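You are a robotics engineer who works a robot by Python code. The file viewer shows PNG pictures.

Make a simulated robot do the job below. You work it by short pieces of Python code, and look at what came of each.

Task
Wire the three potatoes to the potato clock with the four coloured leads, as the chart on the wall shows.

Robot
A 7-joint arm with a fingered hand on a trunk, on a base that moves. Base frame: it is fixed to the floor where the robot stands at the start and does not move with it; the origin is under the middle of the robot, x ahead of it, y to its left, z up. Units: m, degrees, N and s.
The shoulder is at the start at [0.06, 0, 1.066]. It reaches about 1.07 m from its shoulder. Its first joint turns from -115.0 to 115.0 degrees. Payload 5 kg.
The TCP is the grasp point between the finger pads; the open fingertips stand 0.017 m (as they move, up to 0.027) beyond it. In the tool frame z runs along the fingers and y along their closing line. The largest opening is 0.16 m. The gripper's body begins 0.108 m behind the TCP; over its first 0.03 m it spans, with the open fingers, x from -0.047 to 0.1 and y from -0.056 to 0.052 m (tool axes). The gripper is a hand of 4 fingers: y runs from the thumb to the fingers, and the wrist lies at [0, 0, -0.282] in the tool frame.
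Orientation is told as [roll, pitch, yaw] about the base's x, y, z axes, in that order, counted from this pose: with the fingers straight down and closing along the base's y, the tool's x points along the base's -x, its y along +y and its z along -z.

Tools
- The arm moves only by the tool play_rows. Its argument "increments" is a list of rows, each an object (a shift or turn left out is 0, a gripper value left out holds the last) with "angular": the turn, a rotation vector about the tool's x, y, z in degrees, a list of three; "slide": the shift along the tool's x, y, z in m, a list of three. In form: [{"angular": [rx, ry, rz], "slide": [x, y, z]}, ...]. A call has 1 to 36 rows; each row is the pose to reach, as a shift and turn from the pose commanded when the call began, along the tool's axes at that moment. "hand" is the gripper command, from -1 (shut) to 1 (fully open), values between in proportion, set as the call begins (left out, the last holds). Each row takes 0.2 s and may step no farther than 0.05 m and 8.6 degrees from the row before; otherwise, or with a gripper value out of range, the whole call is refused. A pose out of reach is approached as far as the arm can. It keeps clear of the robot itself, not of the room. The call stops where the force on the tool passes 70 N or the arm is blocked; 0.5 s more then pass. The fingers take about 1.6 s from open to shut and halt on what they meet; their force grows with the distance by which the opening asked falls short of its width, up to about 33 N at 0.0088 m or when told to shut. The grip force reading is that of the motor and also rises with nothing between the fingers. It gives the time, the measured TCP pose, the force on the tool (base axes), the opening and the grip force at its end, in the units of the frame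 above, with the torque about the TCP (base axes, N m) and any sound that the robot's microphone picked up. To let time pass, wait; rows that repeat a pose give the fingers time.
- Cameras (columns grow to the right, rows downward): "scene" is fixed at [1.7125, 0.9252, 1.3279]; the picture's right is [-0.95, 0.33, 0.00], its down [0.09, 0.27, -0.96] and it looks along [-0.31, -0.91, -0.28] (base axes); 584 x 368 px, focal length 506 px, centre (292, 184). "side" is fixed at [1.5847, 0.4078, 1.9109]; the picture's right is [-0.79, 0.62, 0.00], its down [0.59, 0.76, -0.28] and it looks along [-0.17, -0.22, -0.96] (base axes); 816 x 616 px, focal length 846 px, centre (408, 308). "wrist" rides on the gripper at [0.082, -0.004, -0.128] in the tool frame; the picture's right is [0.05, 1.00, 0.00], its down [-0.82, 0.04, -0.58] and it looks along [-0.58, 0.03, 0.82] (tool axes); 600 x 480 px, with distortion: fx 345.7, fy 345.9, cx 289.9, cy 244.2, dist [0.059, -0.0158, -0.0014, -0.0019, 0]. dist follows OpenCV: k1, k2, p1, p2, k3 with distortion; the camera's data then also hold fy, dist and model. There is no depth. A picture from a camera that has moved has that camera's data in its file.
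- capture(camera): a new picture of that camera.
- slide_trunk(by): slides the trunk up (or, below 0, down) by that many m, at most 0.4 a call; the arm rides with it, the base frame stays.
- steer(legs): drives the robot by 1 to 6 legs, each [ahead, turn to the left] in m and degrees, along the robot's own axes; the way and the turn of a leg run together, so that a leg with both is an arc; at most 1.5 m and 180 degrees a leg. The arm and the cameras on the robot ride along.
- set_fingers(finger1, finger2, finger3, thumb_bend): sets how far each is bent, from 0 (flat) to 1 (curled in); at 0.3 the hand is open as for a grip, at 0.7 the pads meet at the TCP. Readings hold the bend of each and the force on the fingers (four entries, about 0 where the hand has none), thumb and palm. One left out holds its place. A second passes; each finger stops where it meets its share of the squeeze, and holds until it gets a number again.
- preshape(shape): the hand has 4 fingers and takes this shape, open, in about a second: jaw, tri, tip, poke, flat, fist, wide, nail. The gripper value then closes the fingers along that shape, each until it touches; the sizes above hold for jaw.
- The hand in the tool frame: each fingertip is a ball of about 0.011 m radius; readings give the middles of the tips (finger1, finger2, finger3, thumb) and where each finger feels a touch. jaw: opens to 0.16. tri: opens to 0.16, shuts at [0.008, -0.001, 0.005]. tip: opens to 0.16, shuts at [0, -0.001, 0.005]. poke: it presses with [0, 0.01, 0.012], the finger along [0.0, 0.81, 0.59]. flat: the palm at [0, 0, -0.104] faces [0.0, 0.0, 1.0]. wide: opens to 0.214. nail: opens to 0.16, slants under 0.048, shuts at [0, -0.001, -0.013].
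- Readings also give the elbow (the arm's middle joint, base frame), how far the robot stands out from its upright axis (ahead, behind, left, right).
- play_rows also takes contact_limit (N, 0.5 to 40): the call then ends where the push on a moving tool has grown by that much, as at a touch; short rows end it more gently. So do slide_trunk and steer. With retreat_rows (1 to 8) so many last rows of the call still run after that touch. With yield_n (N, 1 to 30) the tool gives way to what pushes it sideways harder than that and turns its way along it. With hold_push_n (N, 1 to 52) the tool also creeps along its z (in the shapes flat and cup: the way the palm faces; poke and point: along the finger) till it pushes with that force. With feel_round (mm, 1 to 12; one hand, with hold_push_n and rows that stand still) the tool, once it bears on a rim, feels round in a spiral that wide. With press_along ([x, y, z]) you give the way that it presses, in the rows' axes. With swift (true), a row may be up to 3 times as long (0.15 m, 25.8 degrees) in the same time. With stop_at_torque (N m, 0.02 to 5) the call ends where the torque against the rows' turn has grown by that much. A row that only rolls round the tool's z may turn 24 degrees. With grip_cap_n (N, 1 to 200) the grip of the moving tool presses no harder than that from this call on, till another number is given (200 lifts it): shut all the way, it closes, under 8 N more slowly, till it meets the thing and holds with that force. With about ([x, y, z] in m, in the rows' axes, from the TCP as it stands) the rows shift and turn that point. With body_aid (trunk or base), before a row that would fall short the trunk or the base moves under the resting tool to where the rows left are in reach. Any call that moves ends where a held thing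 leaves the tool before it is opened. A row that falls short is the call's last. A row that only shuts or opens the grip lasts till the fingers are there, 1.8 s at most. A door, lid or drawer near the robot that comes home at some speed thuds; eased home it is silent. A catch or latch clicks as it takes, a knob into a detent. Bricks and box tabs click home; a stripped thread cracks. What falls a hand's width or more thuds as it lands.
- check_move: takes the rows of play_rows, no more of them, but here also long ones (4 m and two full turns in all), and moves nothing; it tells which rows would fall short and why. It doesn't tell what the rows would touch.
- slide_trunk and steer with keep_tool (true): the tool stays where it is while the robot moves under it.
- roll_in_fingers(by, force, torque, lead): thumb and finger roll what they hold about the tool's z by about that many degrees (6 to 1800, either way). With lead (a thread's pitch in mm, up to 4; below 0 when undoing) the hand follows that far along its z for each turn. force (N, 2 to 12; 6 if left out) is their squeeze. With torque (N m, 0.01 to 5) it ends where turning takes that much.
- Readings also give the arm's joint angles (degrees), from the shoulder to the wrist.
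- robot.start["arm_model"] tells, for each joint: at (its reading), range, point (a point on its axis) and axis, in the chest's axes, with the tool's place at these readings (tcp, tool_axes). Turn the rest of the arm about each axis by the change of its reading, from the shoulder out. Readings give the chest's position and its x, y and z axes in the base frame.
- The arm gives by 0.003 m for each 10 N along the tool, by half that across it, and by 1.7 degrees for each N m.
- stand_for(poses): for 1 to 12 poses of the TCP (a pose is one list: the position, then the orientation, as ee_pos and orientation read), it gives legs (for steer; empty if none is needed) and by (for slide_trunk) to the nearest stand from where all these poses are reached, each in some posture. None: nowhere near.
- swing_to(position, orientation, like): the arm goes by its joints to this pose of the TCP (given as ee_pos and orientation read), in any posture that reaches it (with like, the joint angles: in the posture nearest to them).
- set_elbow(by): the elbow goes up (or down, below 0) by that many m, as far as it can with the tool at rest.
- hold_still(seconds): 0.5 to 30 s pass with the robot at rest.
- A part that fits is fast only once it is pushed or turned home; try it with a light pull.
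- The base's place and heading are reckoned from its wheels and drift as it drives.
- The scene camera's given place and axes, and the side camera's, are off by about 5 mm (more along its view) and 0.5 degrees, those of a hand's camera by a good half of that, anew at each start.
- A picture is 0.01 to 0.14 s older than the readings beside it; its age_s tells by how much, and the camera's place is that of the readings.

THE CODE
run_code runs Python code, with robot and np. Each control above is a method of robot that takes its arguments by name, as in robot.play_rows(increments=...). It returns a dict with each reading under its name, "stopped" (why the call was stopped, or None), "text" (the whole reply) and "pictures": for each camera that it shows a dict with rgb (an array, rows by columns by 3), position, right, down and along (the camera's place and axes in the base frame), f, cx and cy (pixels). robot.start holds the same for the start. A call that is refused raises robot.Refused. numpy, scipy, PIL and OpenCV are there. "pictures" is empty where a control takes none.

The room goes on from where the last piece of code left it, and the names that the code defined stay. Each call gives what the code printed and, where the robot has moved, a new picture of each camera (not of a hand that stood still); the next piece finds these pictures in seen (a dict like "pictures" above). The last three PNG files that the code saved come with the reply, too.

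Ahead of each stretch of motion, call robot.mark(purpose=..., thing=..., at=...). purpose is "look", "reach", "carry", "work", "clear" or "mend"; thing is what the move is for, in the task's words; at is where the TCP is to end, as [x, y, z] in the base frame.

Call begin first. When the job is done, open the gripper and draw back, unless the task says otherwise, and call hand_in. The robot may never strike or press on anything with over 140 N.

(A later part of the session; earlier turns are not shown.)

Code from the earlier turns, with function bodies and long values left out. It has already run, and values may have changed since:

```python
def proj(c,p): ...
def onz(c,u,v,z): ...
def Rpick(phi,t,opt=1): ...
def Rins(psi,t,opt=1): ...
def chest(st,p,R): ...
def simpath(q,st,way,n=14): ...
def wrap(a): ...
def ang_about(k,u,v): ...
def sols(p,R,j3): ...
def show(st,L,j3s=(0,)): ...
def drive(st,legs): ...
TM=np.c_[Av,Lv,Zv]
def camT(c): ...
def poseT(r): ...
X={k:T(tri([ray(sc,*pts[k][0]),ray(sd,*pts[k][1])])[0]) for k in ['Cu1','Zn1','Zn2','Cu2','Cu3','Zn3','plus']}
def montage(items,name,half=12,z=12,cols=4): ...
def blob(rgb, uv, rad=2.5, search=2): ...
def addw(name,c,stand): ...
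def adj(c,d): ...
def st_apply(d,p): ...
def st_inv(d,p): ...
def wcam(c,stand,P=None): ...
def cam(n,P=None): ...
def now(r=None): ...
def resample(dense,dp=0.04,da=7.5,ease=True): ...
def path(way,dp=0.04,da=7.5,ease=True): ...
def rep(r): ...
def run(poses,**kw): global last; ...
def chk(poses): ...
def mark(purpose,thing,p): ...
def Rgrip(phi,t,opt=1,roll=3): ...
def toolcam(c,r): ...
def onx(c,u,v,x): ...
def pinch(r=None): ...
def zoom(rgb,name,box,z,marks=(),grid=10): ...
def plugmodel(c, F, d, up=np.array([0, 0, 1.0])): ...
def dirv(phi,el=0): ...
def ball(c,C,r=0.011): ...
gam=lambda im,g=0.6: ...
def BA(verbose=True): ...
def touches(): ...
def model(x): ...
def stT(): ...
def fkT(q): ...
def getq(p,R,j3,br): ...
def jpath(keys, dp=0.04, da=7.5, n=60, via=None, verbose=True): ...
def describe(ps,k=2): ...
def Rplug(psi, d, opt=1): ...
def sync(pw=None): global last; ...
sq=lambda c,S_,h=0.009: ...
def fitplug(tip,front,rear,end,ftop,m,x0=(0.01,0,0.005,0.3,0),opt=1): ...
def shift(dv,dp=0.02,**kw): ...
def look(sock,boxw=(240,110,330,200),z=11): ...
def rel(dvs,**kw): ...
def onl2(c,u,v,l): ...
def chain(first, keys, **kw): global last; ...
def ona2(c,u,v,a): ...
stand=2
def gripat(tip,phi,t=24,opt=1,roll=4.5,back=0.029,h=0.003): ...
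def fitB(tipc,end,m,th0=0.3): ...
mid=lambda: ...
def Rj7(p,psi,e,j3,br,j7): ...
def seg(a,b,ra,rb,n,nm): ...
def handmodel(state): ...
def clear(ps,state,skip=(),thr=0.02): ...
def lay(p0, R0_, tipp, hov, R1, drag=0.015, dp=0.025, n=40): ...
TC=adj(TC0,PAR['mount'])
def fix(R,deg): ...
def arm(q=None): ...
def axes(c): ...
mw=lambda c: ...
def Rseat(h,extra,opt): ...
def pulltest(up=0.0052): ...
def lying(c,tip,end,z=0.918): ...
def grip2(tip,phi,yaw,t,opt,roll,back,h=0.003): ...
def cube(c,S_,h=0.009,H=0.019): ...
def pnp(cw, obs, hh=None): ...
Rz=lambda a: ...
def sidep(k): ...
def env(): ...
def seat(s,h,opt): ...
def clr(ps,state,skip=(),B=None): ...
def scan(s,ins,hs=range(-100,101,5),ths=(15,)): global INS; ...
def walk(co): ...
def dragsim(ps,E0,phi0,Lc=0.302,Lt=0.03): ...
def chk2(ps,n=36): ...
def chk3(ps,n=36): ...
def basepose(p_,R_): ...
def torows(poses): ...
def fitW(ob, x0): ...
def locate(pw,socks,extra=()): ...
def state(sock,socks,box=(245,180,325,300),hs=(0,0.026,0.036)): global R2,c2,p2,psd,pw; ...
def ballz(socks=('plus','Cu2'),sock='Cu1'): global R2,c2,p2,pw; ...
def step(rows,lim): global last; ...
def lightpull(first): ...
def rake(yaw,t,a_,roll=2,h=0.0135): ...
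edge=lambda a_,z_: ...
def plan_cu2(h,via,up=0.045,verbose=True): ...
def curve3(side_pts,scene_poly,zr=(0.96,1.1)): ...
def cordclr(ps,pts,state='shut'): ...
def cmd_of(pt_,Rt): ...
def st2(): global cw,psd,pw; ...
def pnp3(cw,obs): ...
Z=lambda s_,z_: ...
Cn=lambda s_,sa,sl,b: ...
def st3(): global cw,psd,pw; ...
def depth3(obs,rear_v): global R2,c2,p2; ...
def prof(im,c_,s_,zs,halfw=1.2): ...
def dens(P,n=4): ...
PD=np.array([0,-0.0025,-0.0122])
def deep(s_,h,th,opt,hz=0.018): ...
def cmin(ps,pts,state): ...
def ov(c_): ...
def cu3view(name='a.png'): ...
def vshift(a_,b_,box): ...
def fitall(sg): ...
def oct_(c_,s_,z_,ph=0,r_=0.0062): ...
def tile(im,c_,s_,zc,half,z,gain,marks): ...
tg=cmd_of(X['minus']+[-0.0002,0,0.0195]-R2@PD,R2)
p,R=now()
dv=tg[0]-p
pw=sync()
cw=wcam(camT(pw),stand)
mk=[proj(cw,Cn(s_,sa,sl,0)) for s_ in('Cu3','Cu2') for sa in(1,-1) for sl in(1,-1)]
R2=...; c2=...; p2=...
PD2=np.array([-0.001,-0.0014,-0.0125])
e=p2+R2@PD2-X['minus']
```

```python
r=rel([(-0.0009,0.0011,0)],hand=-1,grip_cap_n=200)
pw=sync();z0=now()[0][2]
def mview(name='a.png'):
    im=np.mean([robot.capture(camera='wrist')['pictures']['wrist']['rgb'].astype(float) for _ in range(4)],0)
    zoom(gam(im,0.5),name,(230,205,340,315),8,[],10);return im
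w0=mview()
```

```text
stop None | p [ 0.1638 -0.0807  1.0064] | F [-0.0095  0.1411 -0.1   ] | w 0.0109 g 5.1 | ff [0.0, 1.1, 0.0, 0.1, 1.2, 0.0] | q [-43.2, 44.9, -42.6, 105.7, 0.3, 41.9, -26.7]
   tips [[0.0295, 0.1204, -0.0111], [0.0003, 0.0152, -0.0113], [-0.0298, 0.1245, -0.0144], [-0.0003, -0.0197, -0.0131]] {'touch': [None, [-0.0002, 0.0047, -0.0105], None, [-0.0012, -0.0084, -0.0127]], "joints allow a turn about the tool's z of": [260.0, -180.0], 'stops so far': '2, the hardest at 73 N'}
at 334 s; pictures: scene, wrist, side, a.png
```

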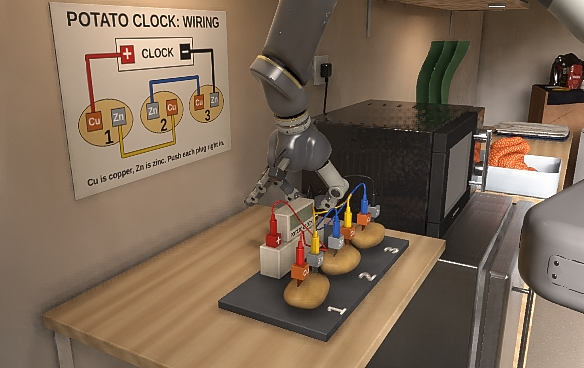

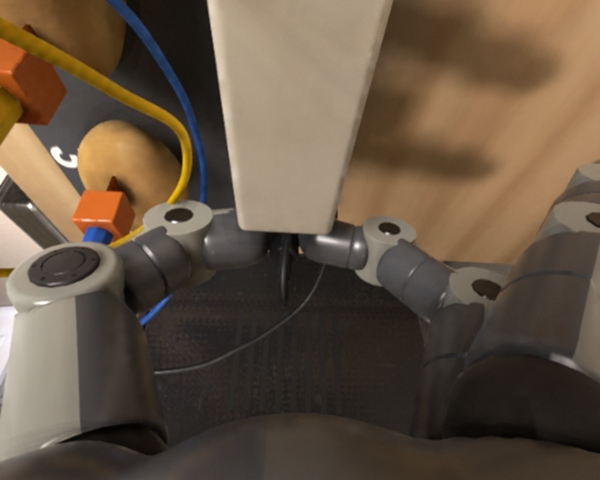

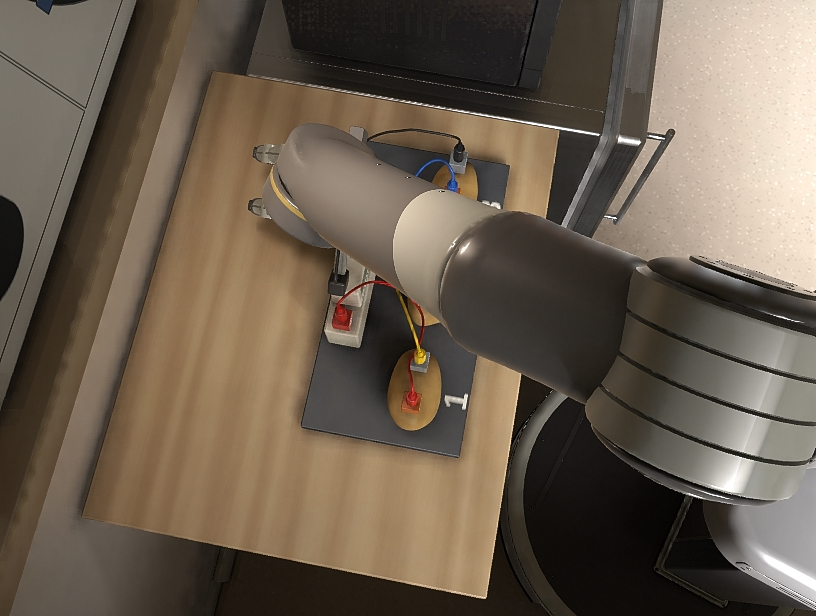

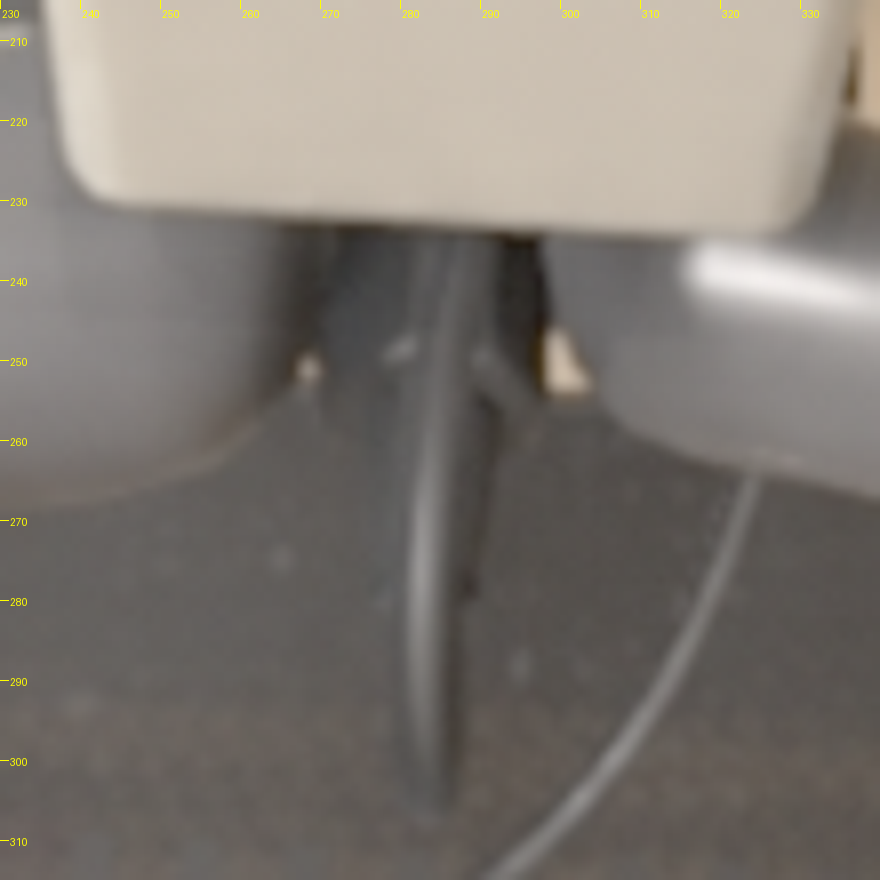

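```python
r=rel([(0,0,0)]*4,hand=-1);sync();w0=mview();z0=now()[0][2]
F_=TM.T@np.array(r.get('mean force',r['wrist_force']));c_=np.clip(np.r_[F_[:2]/2800,0],-0.0012,0.0012);print(F_,c_)
if r['grasp_force']>12 and np.linalg.norm(F_)<6:
    r=step([c_+[0,0,-z_] for z_ in(0.001,0.002,0.003,0.0038,0.0042,0.0042,0.0042)],14);print();rep(r)
pw=sync();print(now()[0][2]-z0);w1=mview('b.png')
```

```text
stop None | p [ 0.1642 -0.0808  1.0059] | F [ 0.5827  0.8188 -0.5   ] | w 0.0054 g 33.0 | ff [0.1, 29.3, 0.1, 0.0, 28.6, 0.1] | q [-43.2, 44.9, -42.6, 105.7, 0.4, 41.7, -26.7]
   tips [[0.0301, 0.1029, 0.0025], [0.0002, 0.0132, -0.0119], [-0.0297, 0.1002, 0.0015], [0.0005, -0.0168, -0.0152]] {'mean force': [0.45, -0.75, 0.14], 'touch': [None, [0.0008, 0.0051, -0.0106], None, [0.0, -0.007, -0.0128]], "joints allow a turn about the tool's z of": [260.0, -180.0], 'stops so far': '2, the hardest at 73 N'}
[ 0.8609 -0.1547  0.14  ] [ 0.0003 -0.0001  0.    ]
None [-0.5945 -0.0117  7.13  ] None 
stop None | p [ 0.164  -0.0827  1.0054] | F [-0.8181 -0.4803  6.9   ] | w 0.0055 g 32.6 | ff [0.0, 30.8, 0.0, 0.0, 31.6, 0.0] | q [-43.1, 45.0, -42.5, 105.6, 0.4, 41.6, -26.7]
   tips [[0.0301, 0.1029, 0.0025], [0.0002, 0.0132, -0.0119], [-0.0294, 0.0979, 0.0038], [0.0001, -0.016, -0.0152]] {'mean force': [-0.4, 0.44, 7.13], 'touch': [None, [0.001, 0.0053, -0.0088], None, [0.0003, -0.0077, -0.0106]], "joints allow a turn about the tool's z of": [260.0, -180.0], 'stops so far': '2, the hardest at 73 N'}
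-0.00021218205182149674
at 337 s; pictures: scene, wrist, side, a.png, b.png
```

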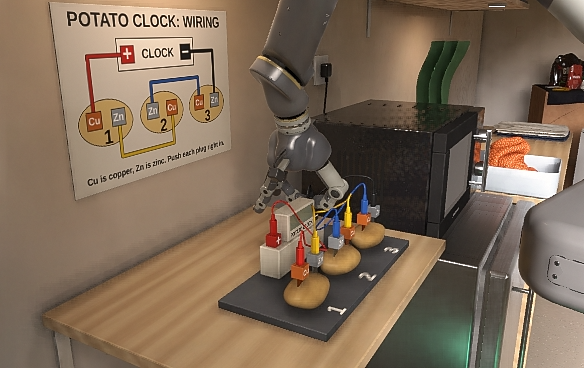

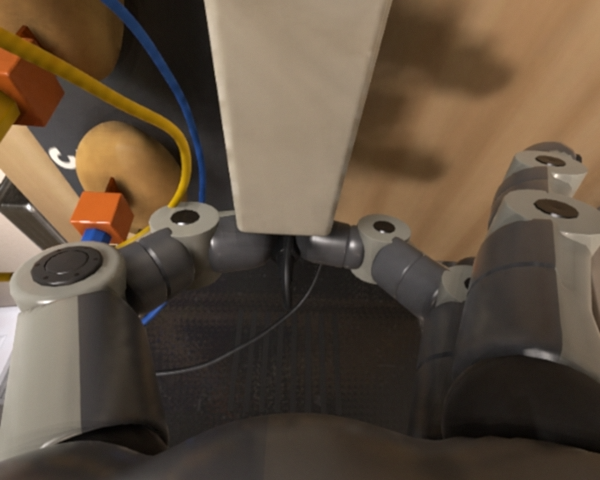

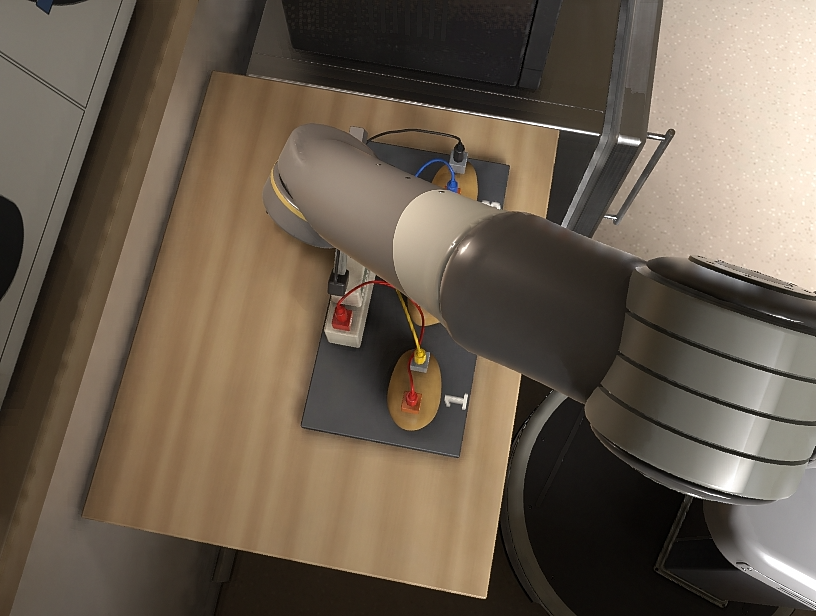

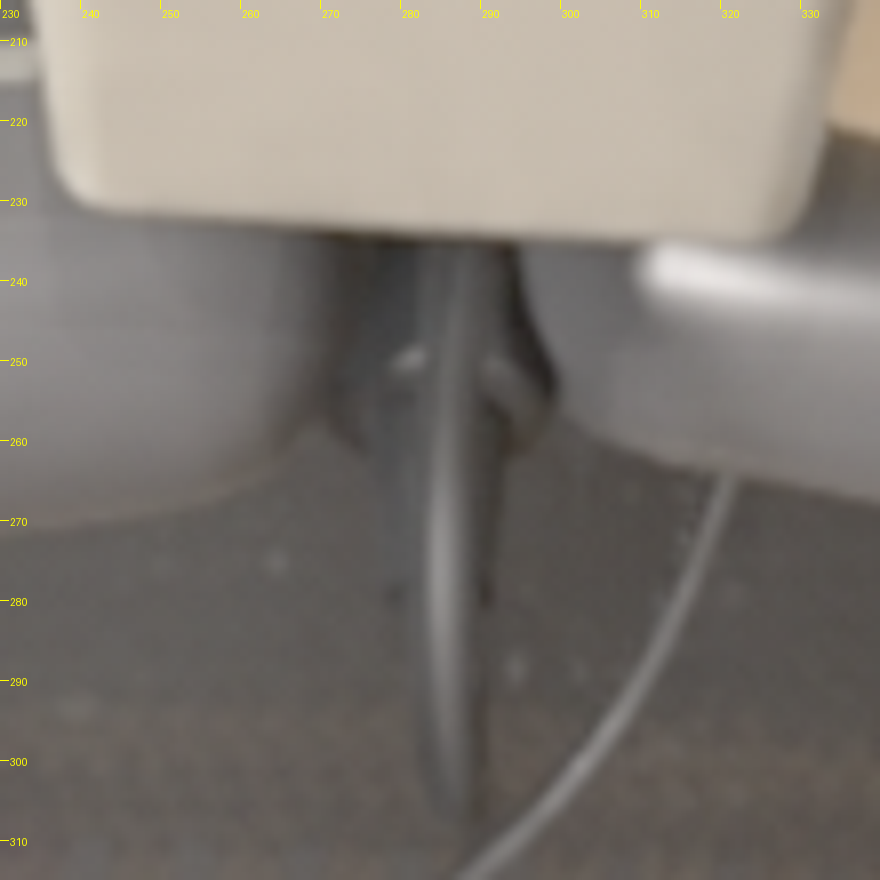

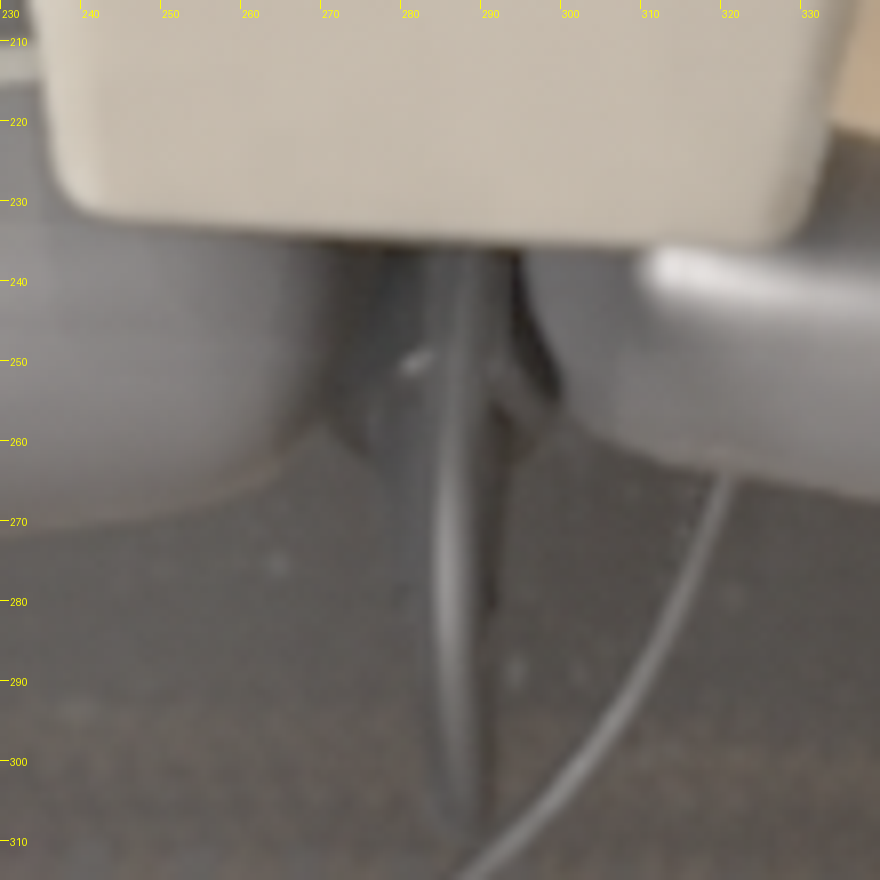

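```python
r=step([(0,0,-z_) for z_ in(0.0008,0.0015,0.002,0.002,0.002)],9);print();rep(r);f0=r.get('mean force',r['wrist_force'])[2]
pw=sync();print(now()[0][2]-z0);w2=mview('b.png')
def edgev(im): 
    col=im[222:250,255:265].mean((1,2));h=(col[:3].mean()+col[-3:].mean())/2;i=np.argmax(col<h);return 222+i-1+(col[i-1]-h)/(col[i-1]-col[i])+0.5
print([round(edgev(w_),2) for w_ in(w0,w1,w2)])
```

```text
None [-1.3059  0.2381  9.35  ] None 
stop None | p [ 0.1632 -0.0816  1.0051] | F [-1.3446 -1.0827  9.3   ] | w 0.0059 g 33.2 | ff [0.0, 31.3, 0.0, 0.0, 32.6, 0.0] | q [-43.0, 45.1, -42.4, 105.6, 0.5, 41.5, -26.6]
   tips [[0.0301, 0.1029, 0.0025], [0.0002, 0.0132, -0.0119], [-0.0294, 0.0979, 0.0038], [0.0001, -0.016, -0.0152]] {'mean force': [-0.68, 1.14, 9.35], 'touch': [None, [0.0017, 0.0051, -0.0089], None, [-0.0005, -0.0067, -0.0109]], "joints allow a turn about the tool's z of": [260.0, -180.0], 'stops so far': '2, the hardest at 73 N'}
-0.0015347594906744977
[np.float64(231.87), np.float64(232.94), np.float64(235.57)]
at 338 s; pictures: scene, wrist, side, b.png
```

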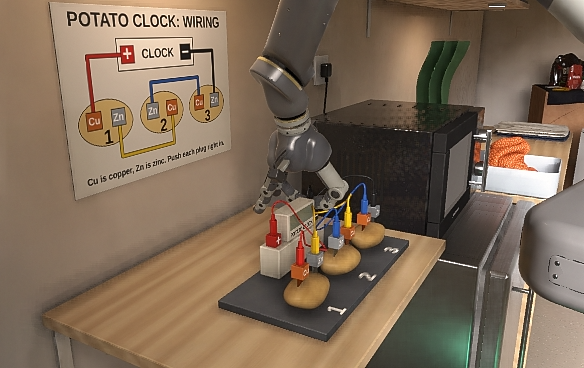

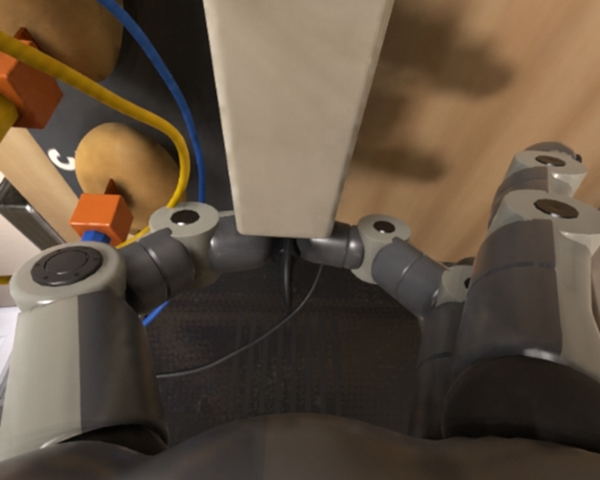

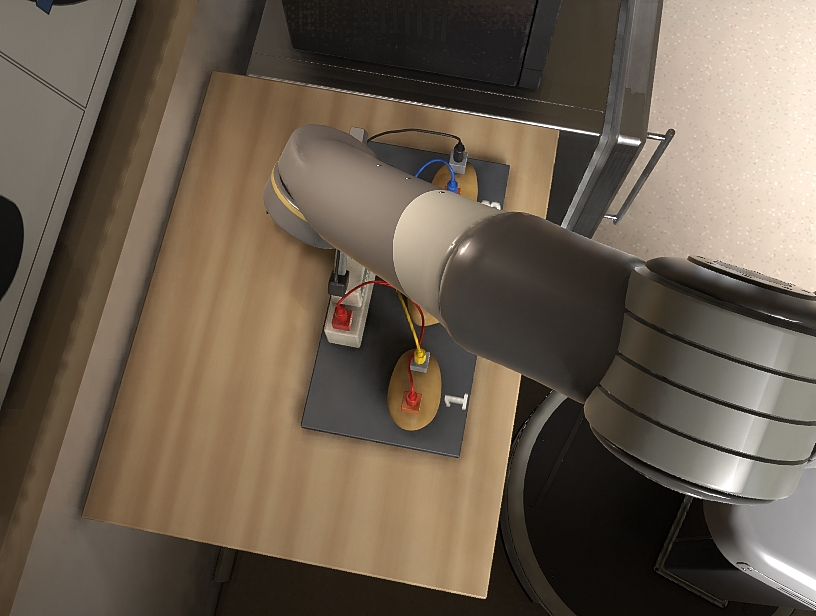

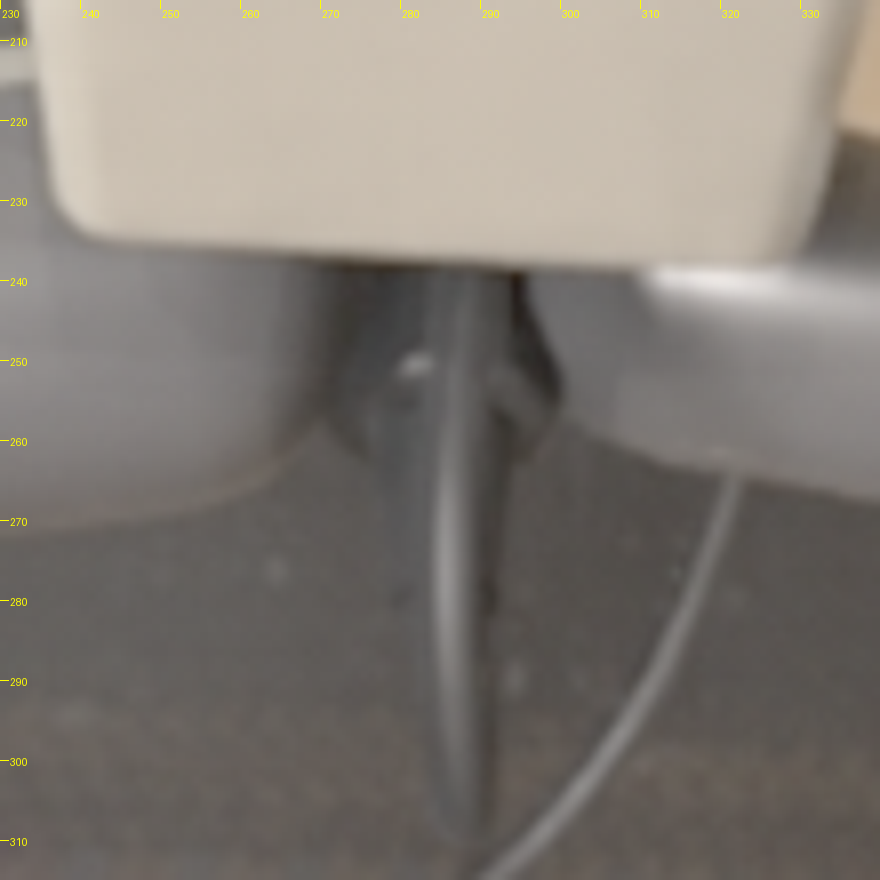

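```python
r=step([(-0.0002,0,-z_) for z_ in(0.0007,0.0013,0.0013,0.0013)],9);f0=r.get('mean force',r['wrist_force'])[2]
pw=sync();w3=mview('b.png');print([round(edgev(w_),2) for w_ in(w0,w1,w2,w3)])
```

```text
None [-0.8355  0.1989 11.74  ] None [np.float64(231.87), np.float64(232.94), np.float64(235.57), np.float64(236.09)]
at 339 s; pictures: scene, wrist, side, b.png
```

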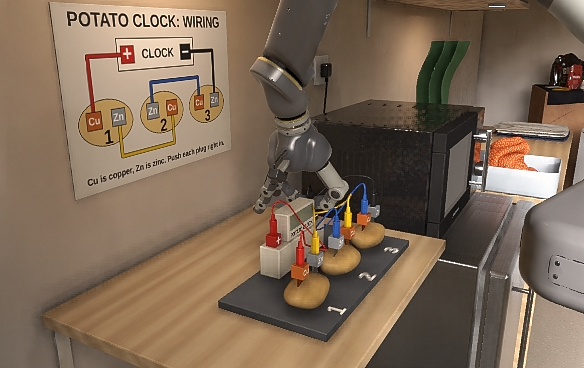

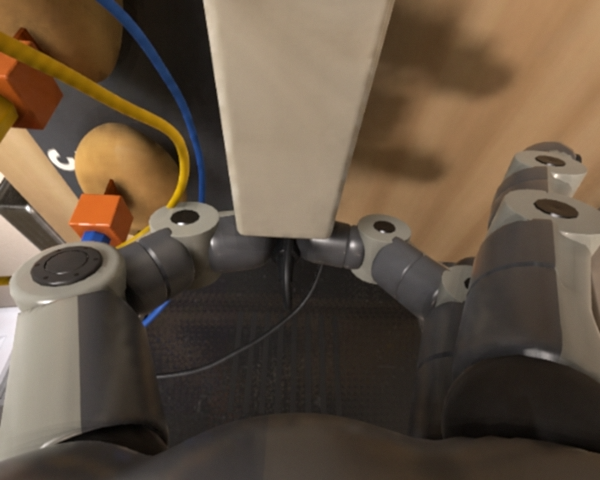

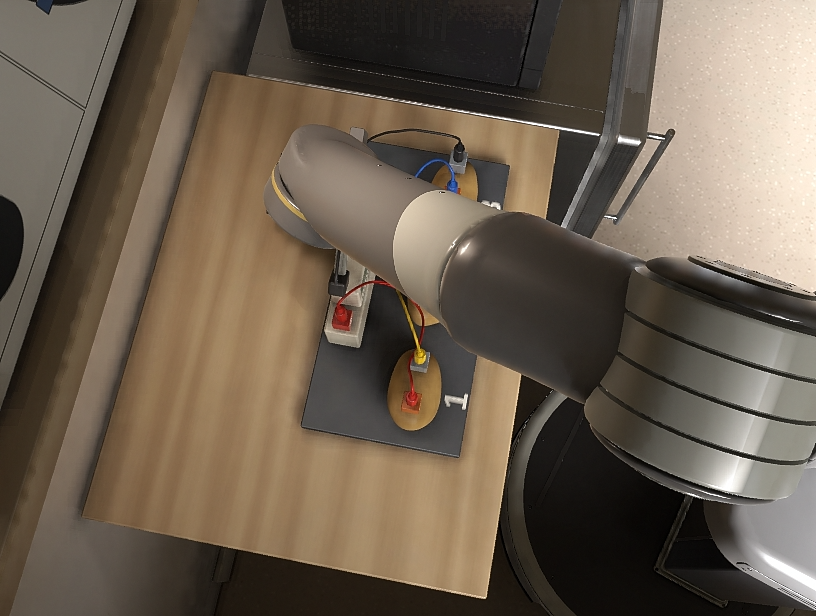

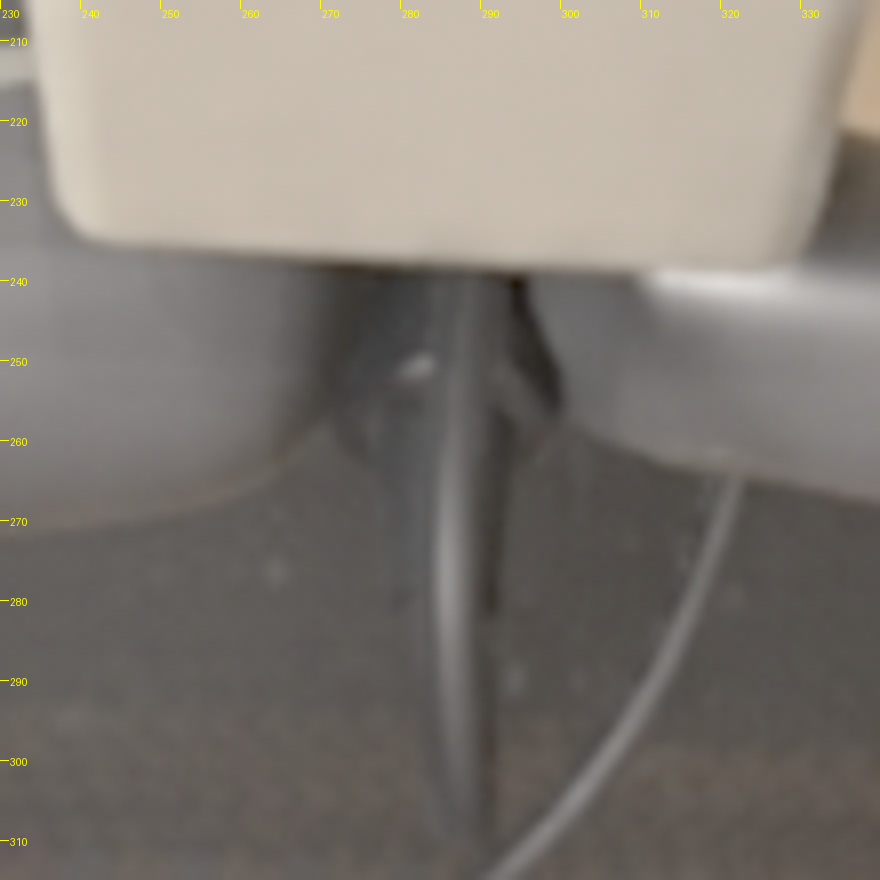

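```python
def wim(): return np.mean([robot.capture(camera='wrist')['pictures']['wrist']['rgb'].astype(float) for _ in range(3)],0)
r=step([(0,0,0.003),(0,0,0.0056),(0,0,0.0056),(0,0,0.0056)],30);f_=r['mean force'][2];print(round(edgev(wim()),2))
n_=0
while f_>-2.3 and n_<3:
    s_=float(np.clip((f_+3)/3200,0.0005,0.0014));r=step([(0,0,s_)]*3,30);f_=r['mean force'][2];e_=edgev(wim());print(s_,round(e_,2));n_+=1
    if e_<231:break
sync();w4=mview('b.png')
```

```text
None [-0.3764  0.1164  2.58  ] None 235.54
None [-0.0159 -0.079   0.08  ] None 0.0014 235.04
None [-0.9786  0.3239  0.38  ] None 0.0009625 234.88
None [-0.6064  0.9018 -0.56  ] None 0.00105625 230.61
at 343 s; pictures: scene, wrist, side, b.png
```

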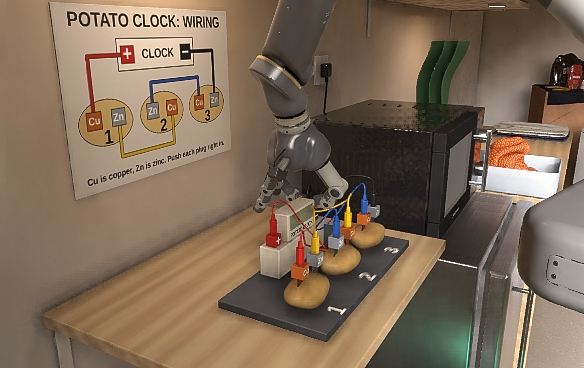

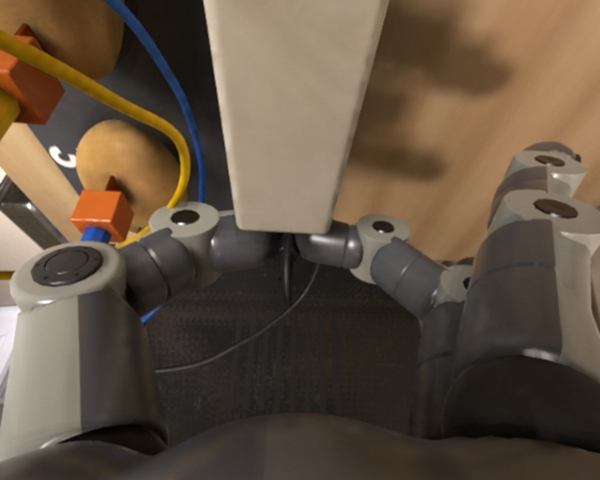

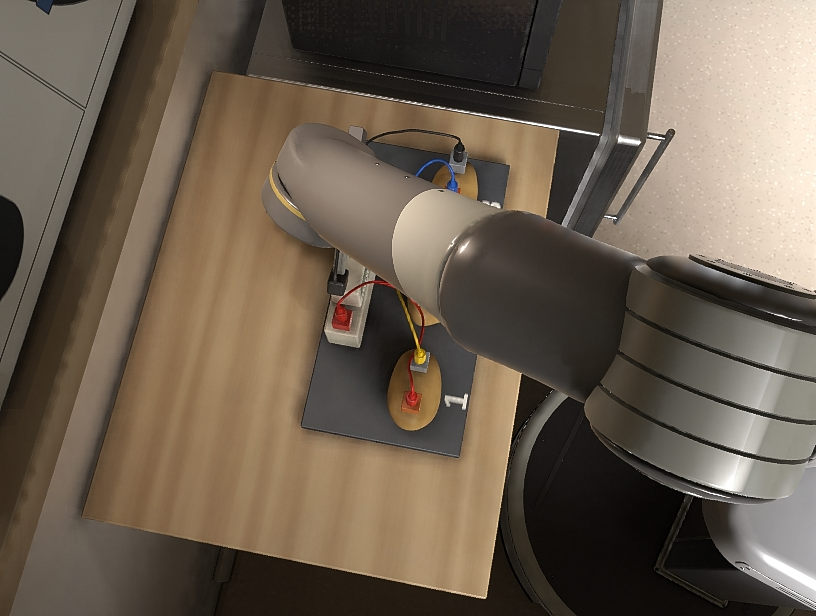

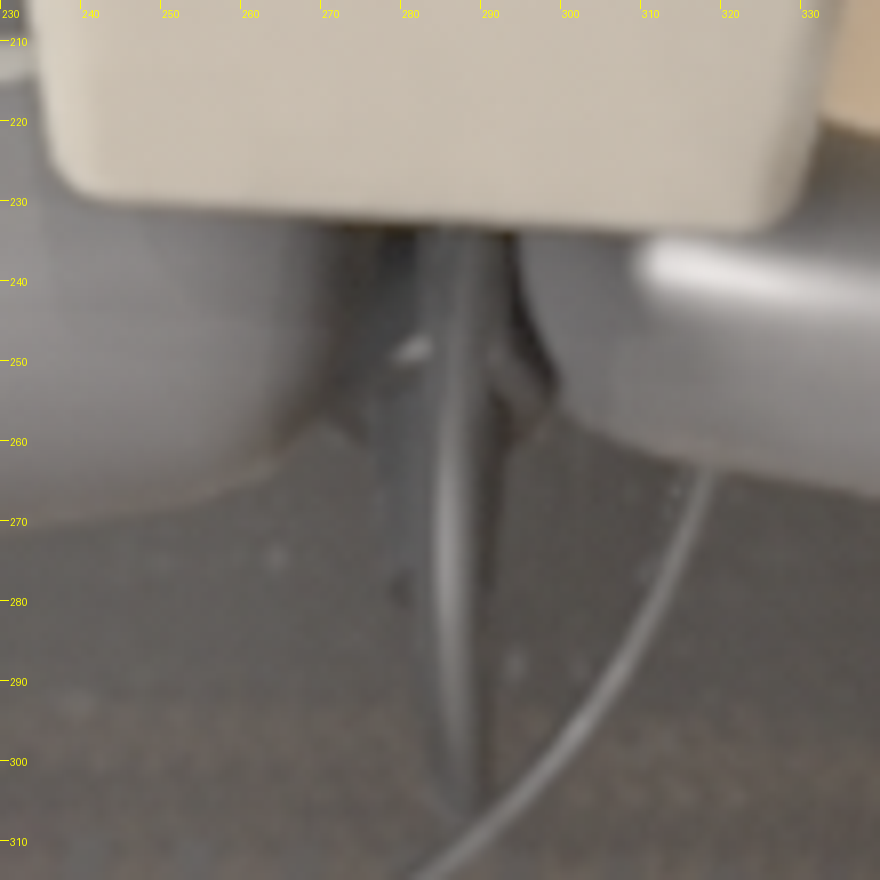

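```python
mark('mend','black lead',now()[0]+[0,0,0.008])
r=step([(0,0,0.0008),(0,0,0.0016),(0,0,0.0016),(0,0,0.0016)],30);f_=r['mean force'][2];print(round(edgev(wim()),2))
sync();w5=mview('b.png')
```

```text
None [-1.4523  1.1496 -2.31  ] None 226.04
at 344 s; pictures: scene, wrist, side, b.png
```

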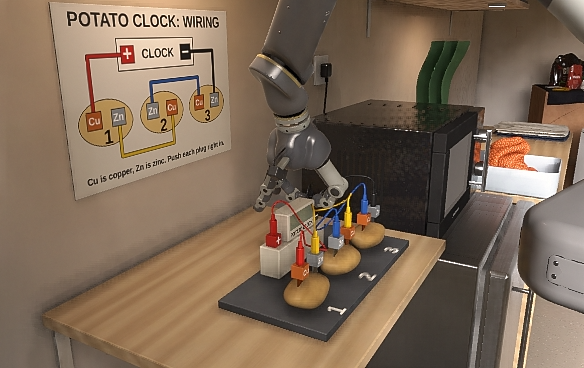

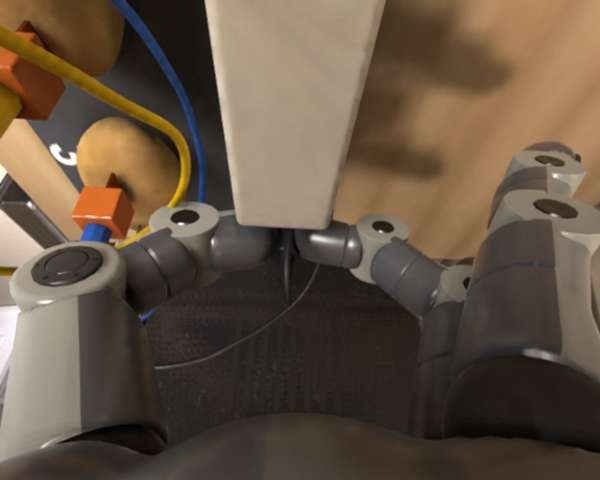

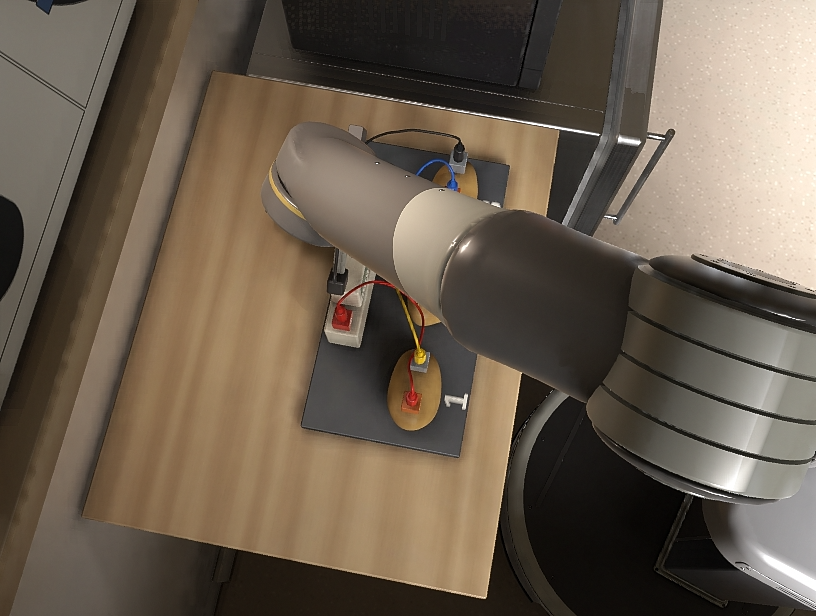

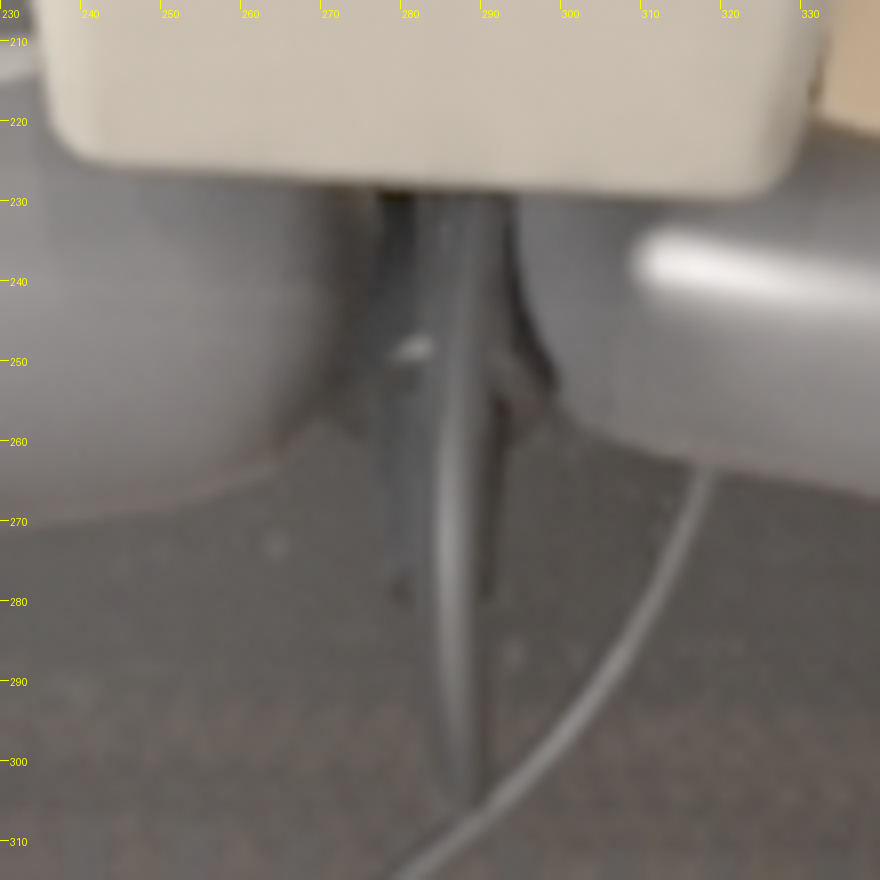

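```python
for k in range(3):
    r=step([(-0.0003,0.0002,0.002),(-0.0005,0.0004,0.004),(-0.0005,0.0004,0.0055)] if k==0 else [(0,0,0.0015),(0,0,0.0025)],13);sync();print(now()[0][2]-z0)
    if r.get('heard') or r['stopped']:break
pw=sync();cw=wcam(camT(pw),stand);w6=wim();zoom(gam(w6,0.5),'b.png',(230,190,340,315),8,[],10);rep(r)
```

```text
None [ 0.9789 -0.8554  1.1   ] pop 0.008662680777093756
stop None | p [ 0.1631 -0.0813  1.016 ] | F [ 0.9789 -0.8554  1.1   ] | w 0.0042 g 32.7 | ff [0.0, 31.8, 0.0, 0.1, 30.3, 0.1] | q [-43.6, 43.9, -43.1, 105.7, -0.6, 42.7, -26.8]
   tips [[0.0301, 0.1029, 0.0025], [-0.0012, 0.013, -0.0112], [-0.0294, 0.0979, 0.0038], [0.0006, -0.0155, -0.0139]] {'touch': [None, [0.0006, 0.0064, -0.01], None, [-0.0002, -0.0071, -0.0116]], "joints allow a turn about the tool's z of": [260.0, -180.0], 'heard': 'pop', 'stops so far': '2, the hardest at 73 N'}
at 345 s; pictures: scene, wrist, side, b.png
```

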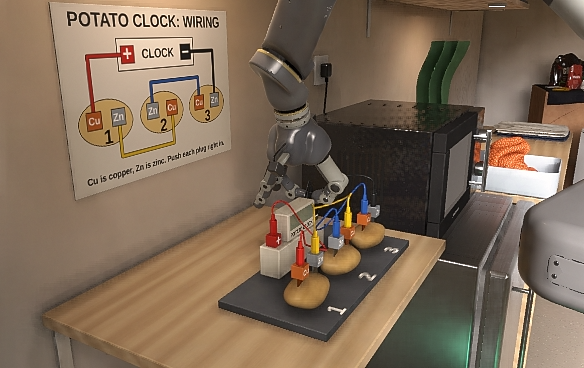

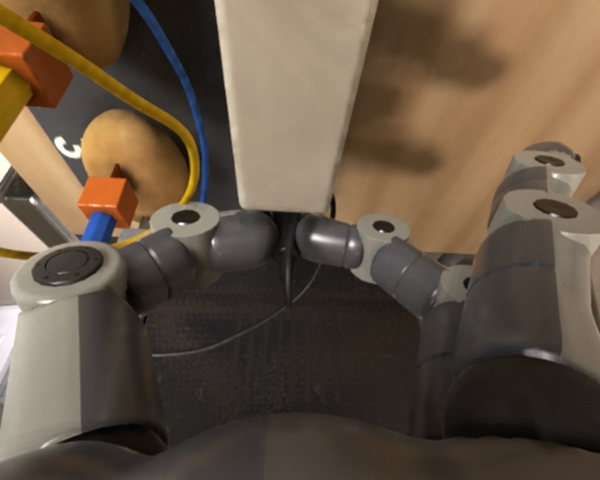

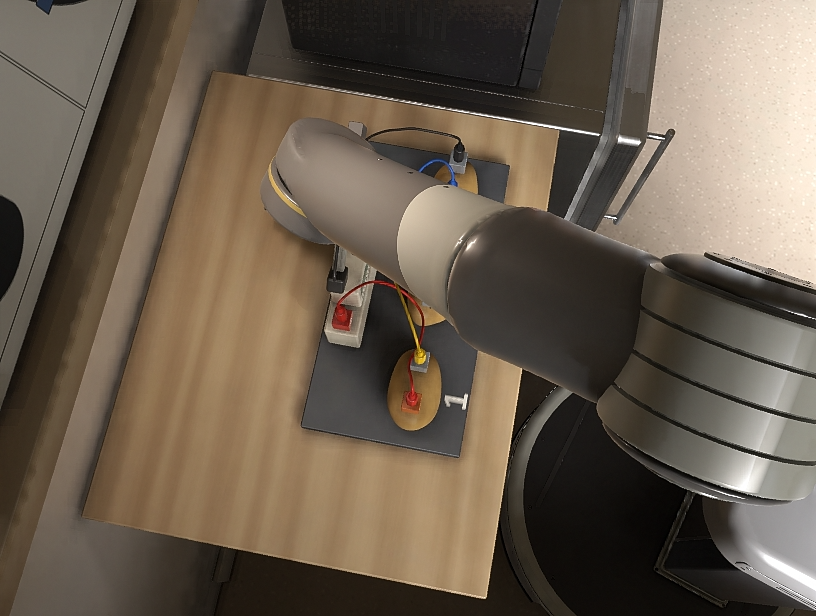

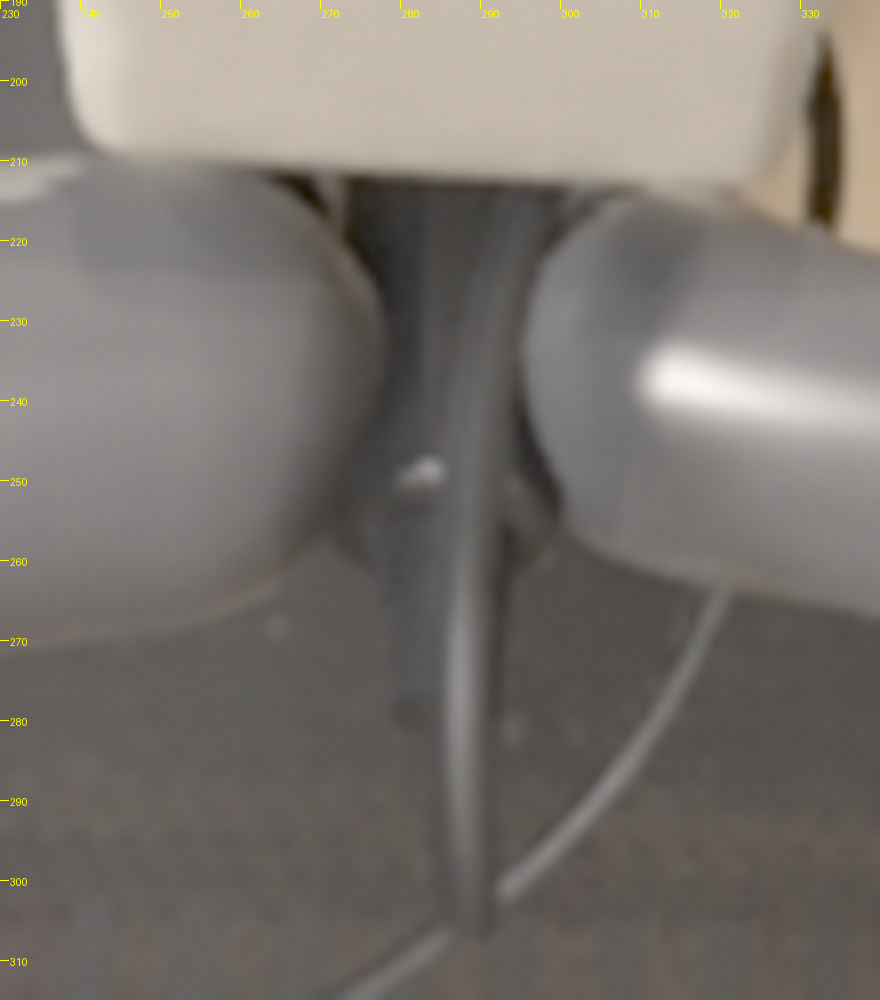

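```python
mark('mend','black lead',now()[0]-[0,0,0.0098])
def edgev(im):
    col=im[200:250,255:265].mean((1,2));h=(col[:3].mean()+col[-6:-3].mean())/2;i=np.argmax(col<h);return 200+i-1+(col[i-1]-h)/(col[i-1]-col[i])+0.5
r=step([(0.0003,-0.0003,-z_) for z_ in(0.002,0.004,0.006,0.008,0.0098,0.0113,0.0124,0.013,0.013,0.013)],13);f0=r.get('mean force',r['wrist_force'])[2]
sync();w7=mview('b.png');print(edgev(w7),edgev(w3))
```

```text
None [ 1.3514 -0.8091  7.8   ] None 230.61233885819522 236.06877611537942
at 347 s; pictures: scene, wrist, side, b.png
```

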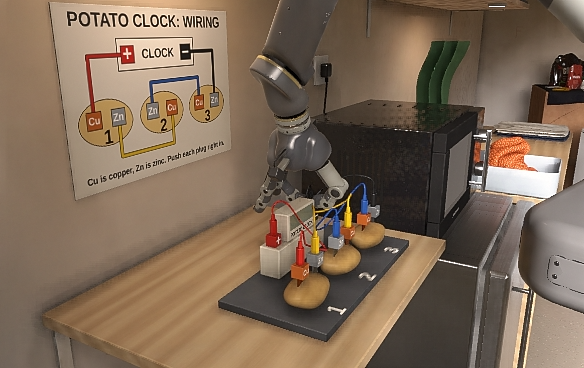

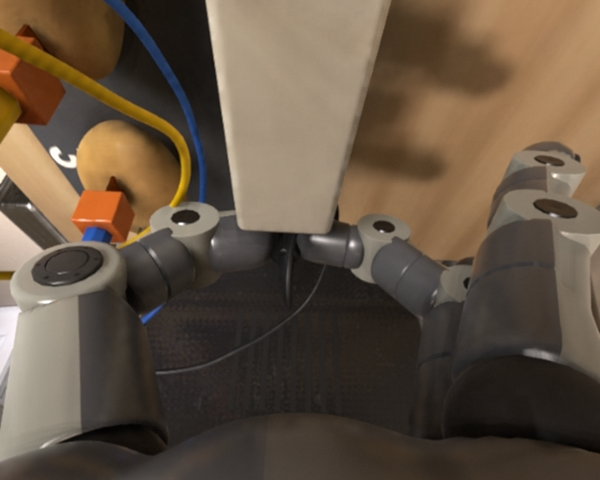

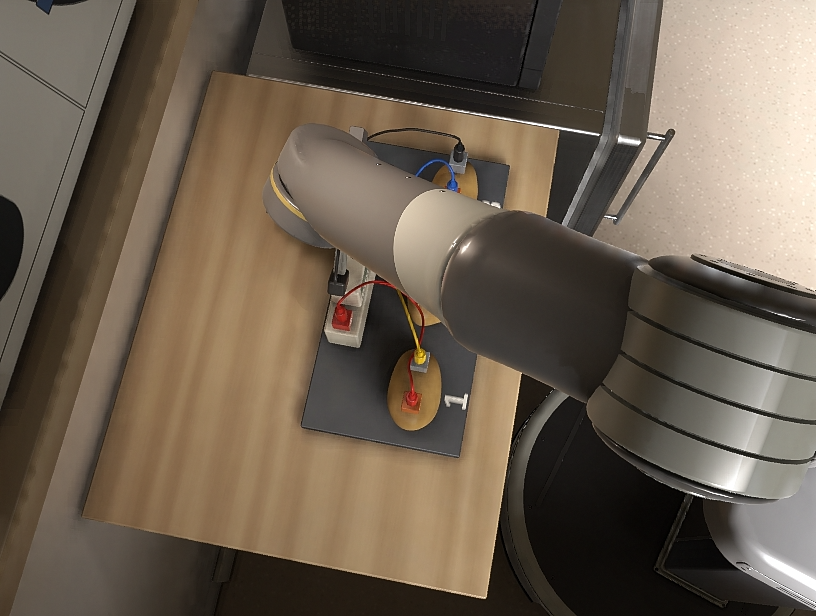

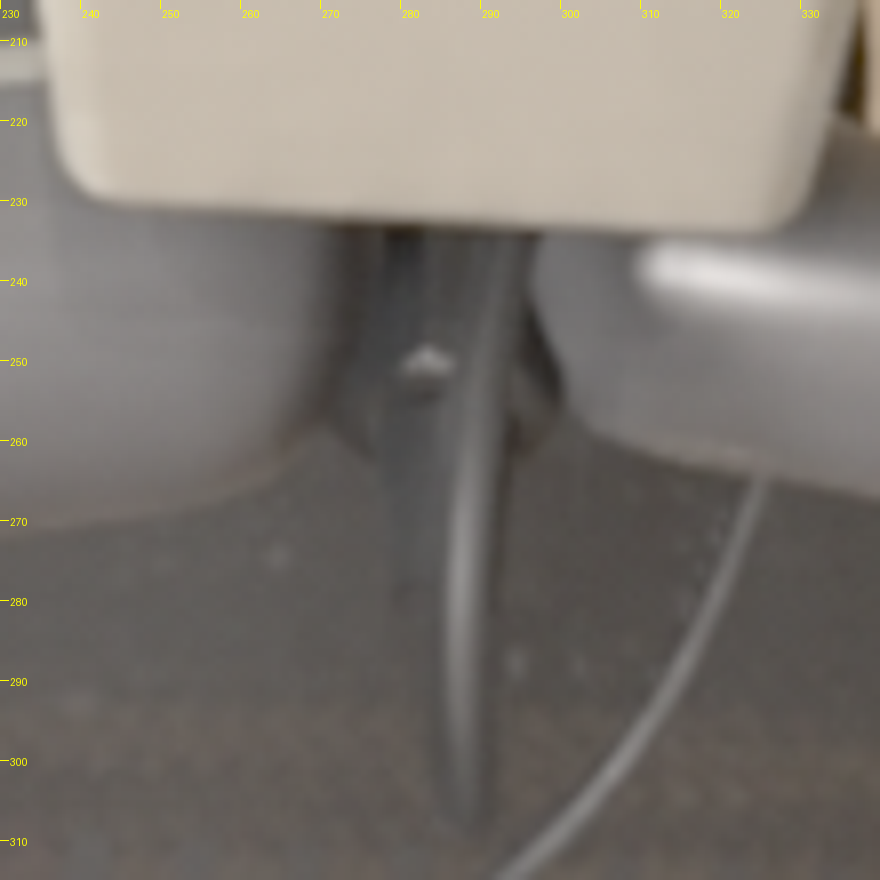

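```python
r=step([(0.0003,-0.0002,-z_) for z_ in(0.001,0.002,0.003,0.0037,0.0037,0.0037)],9);f0=r.get('mean force',r['wrist_force'])[2]
sync();w8=mview('b.png');print(edgev(w8),edgev(w3))
```

```text
None [ 1.1385  1.0901 10.6   ] snap 235.29368181078001 236.06877611537942
at 349 s; pictures: scene, wrist, side, b.png
```

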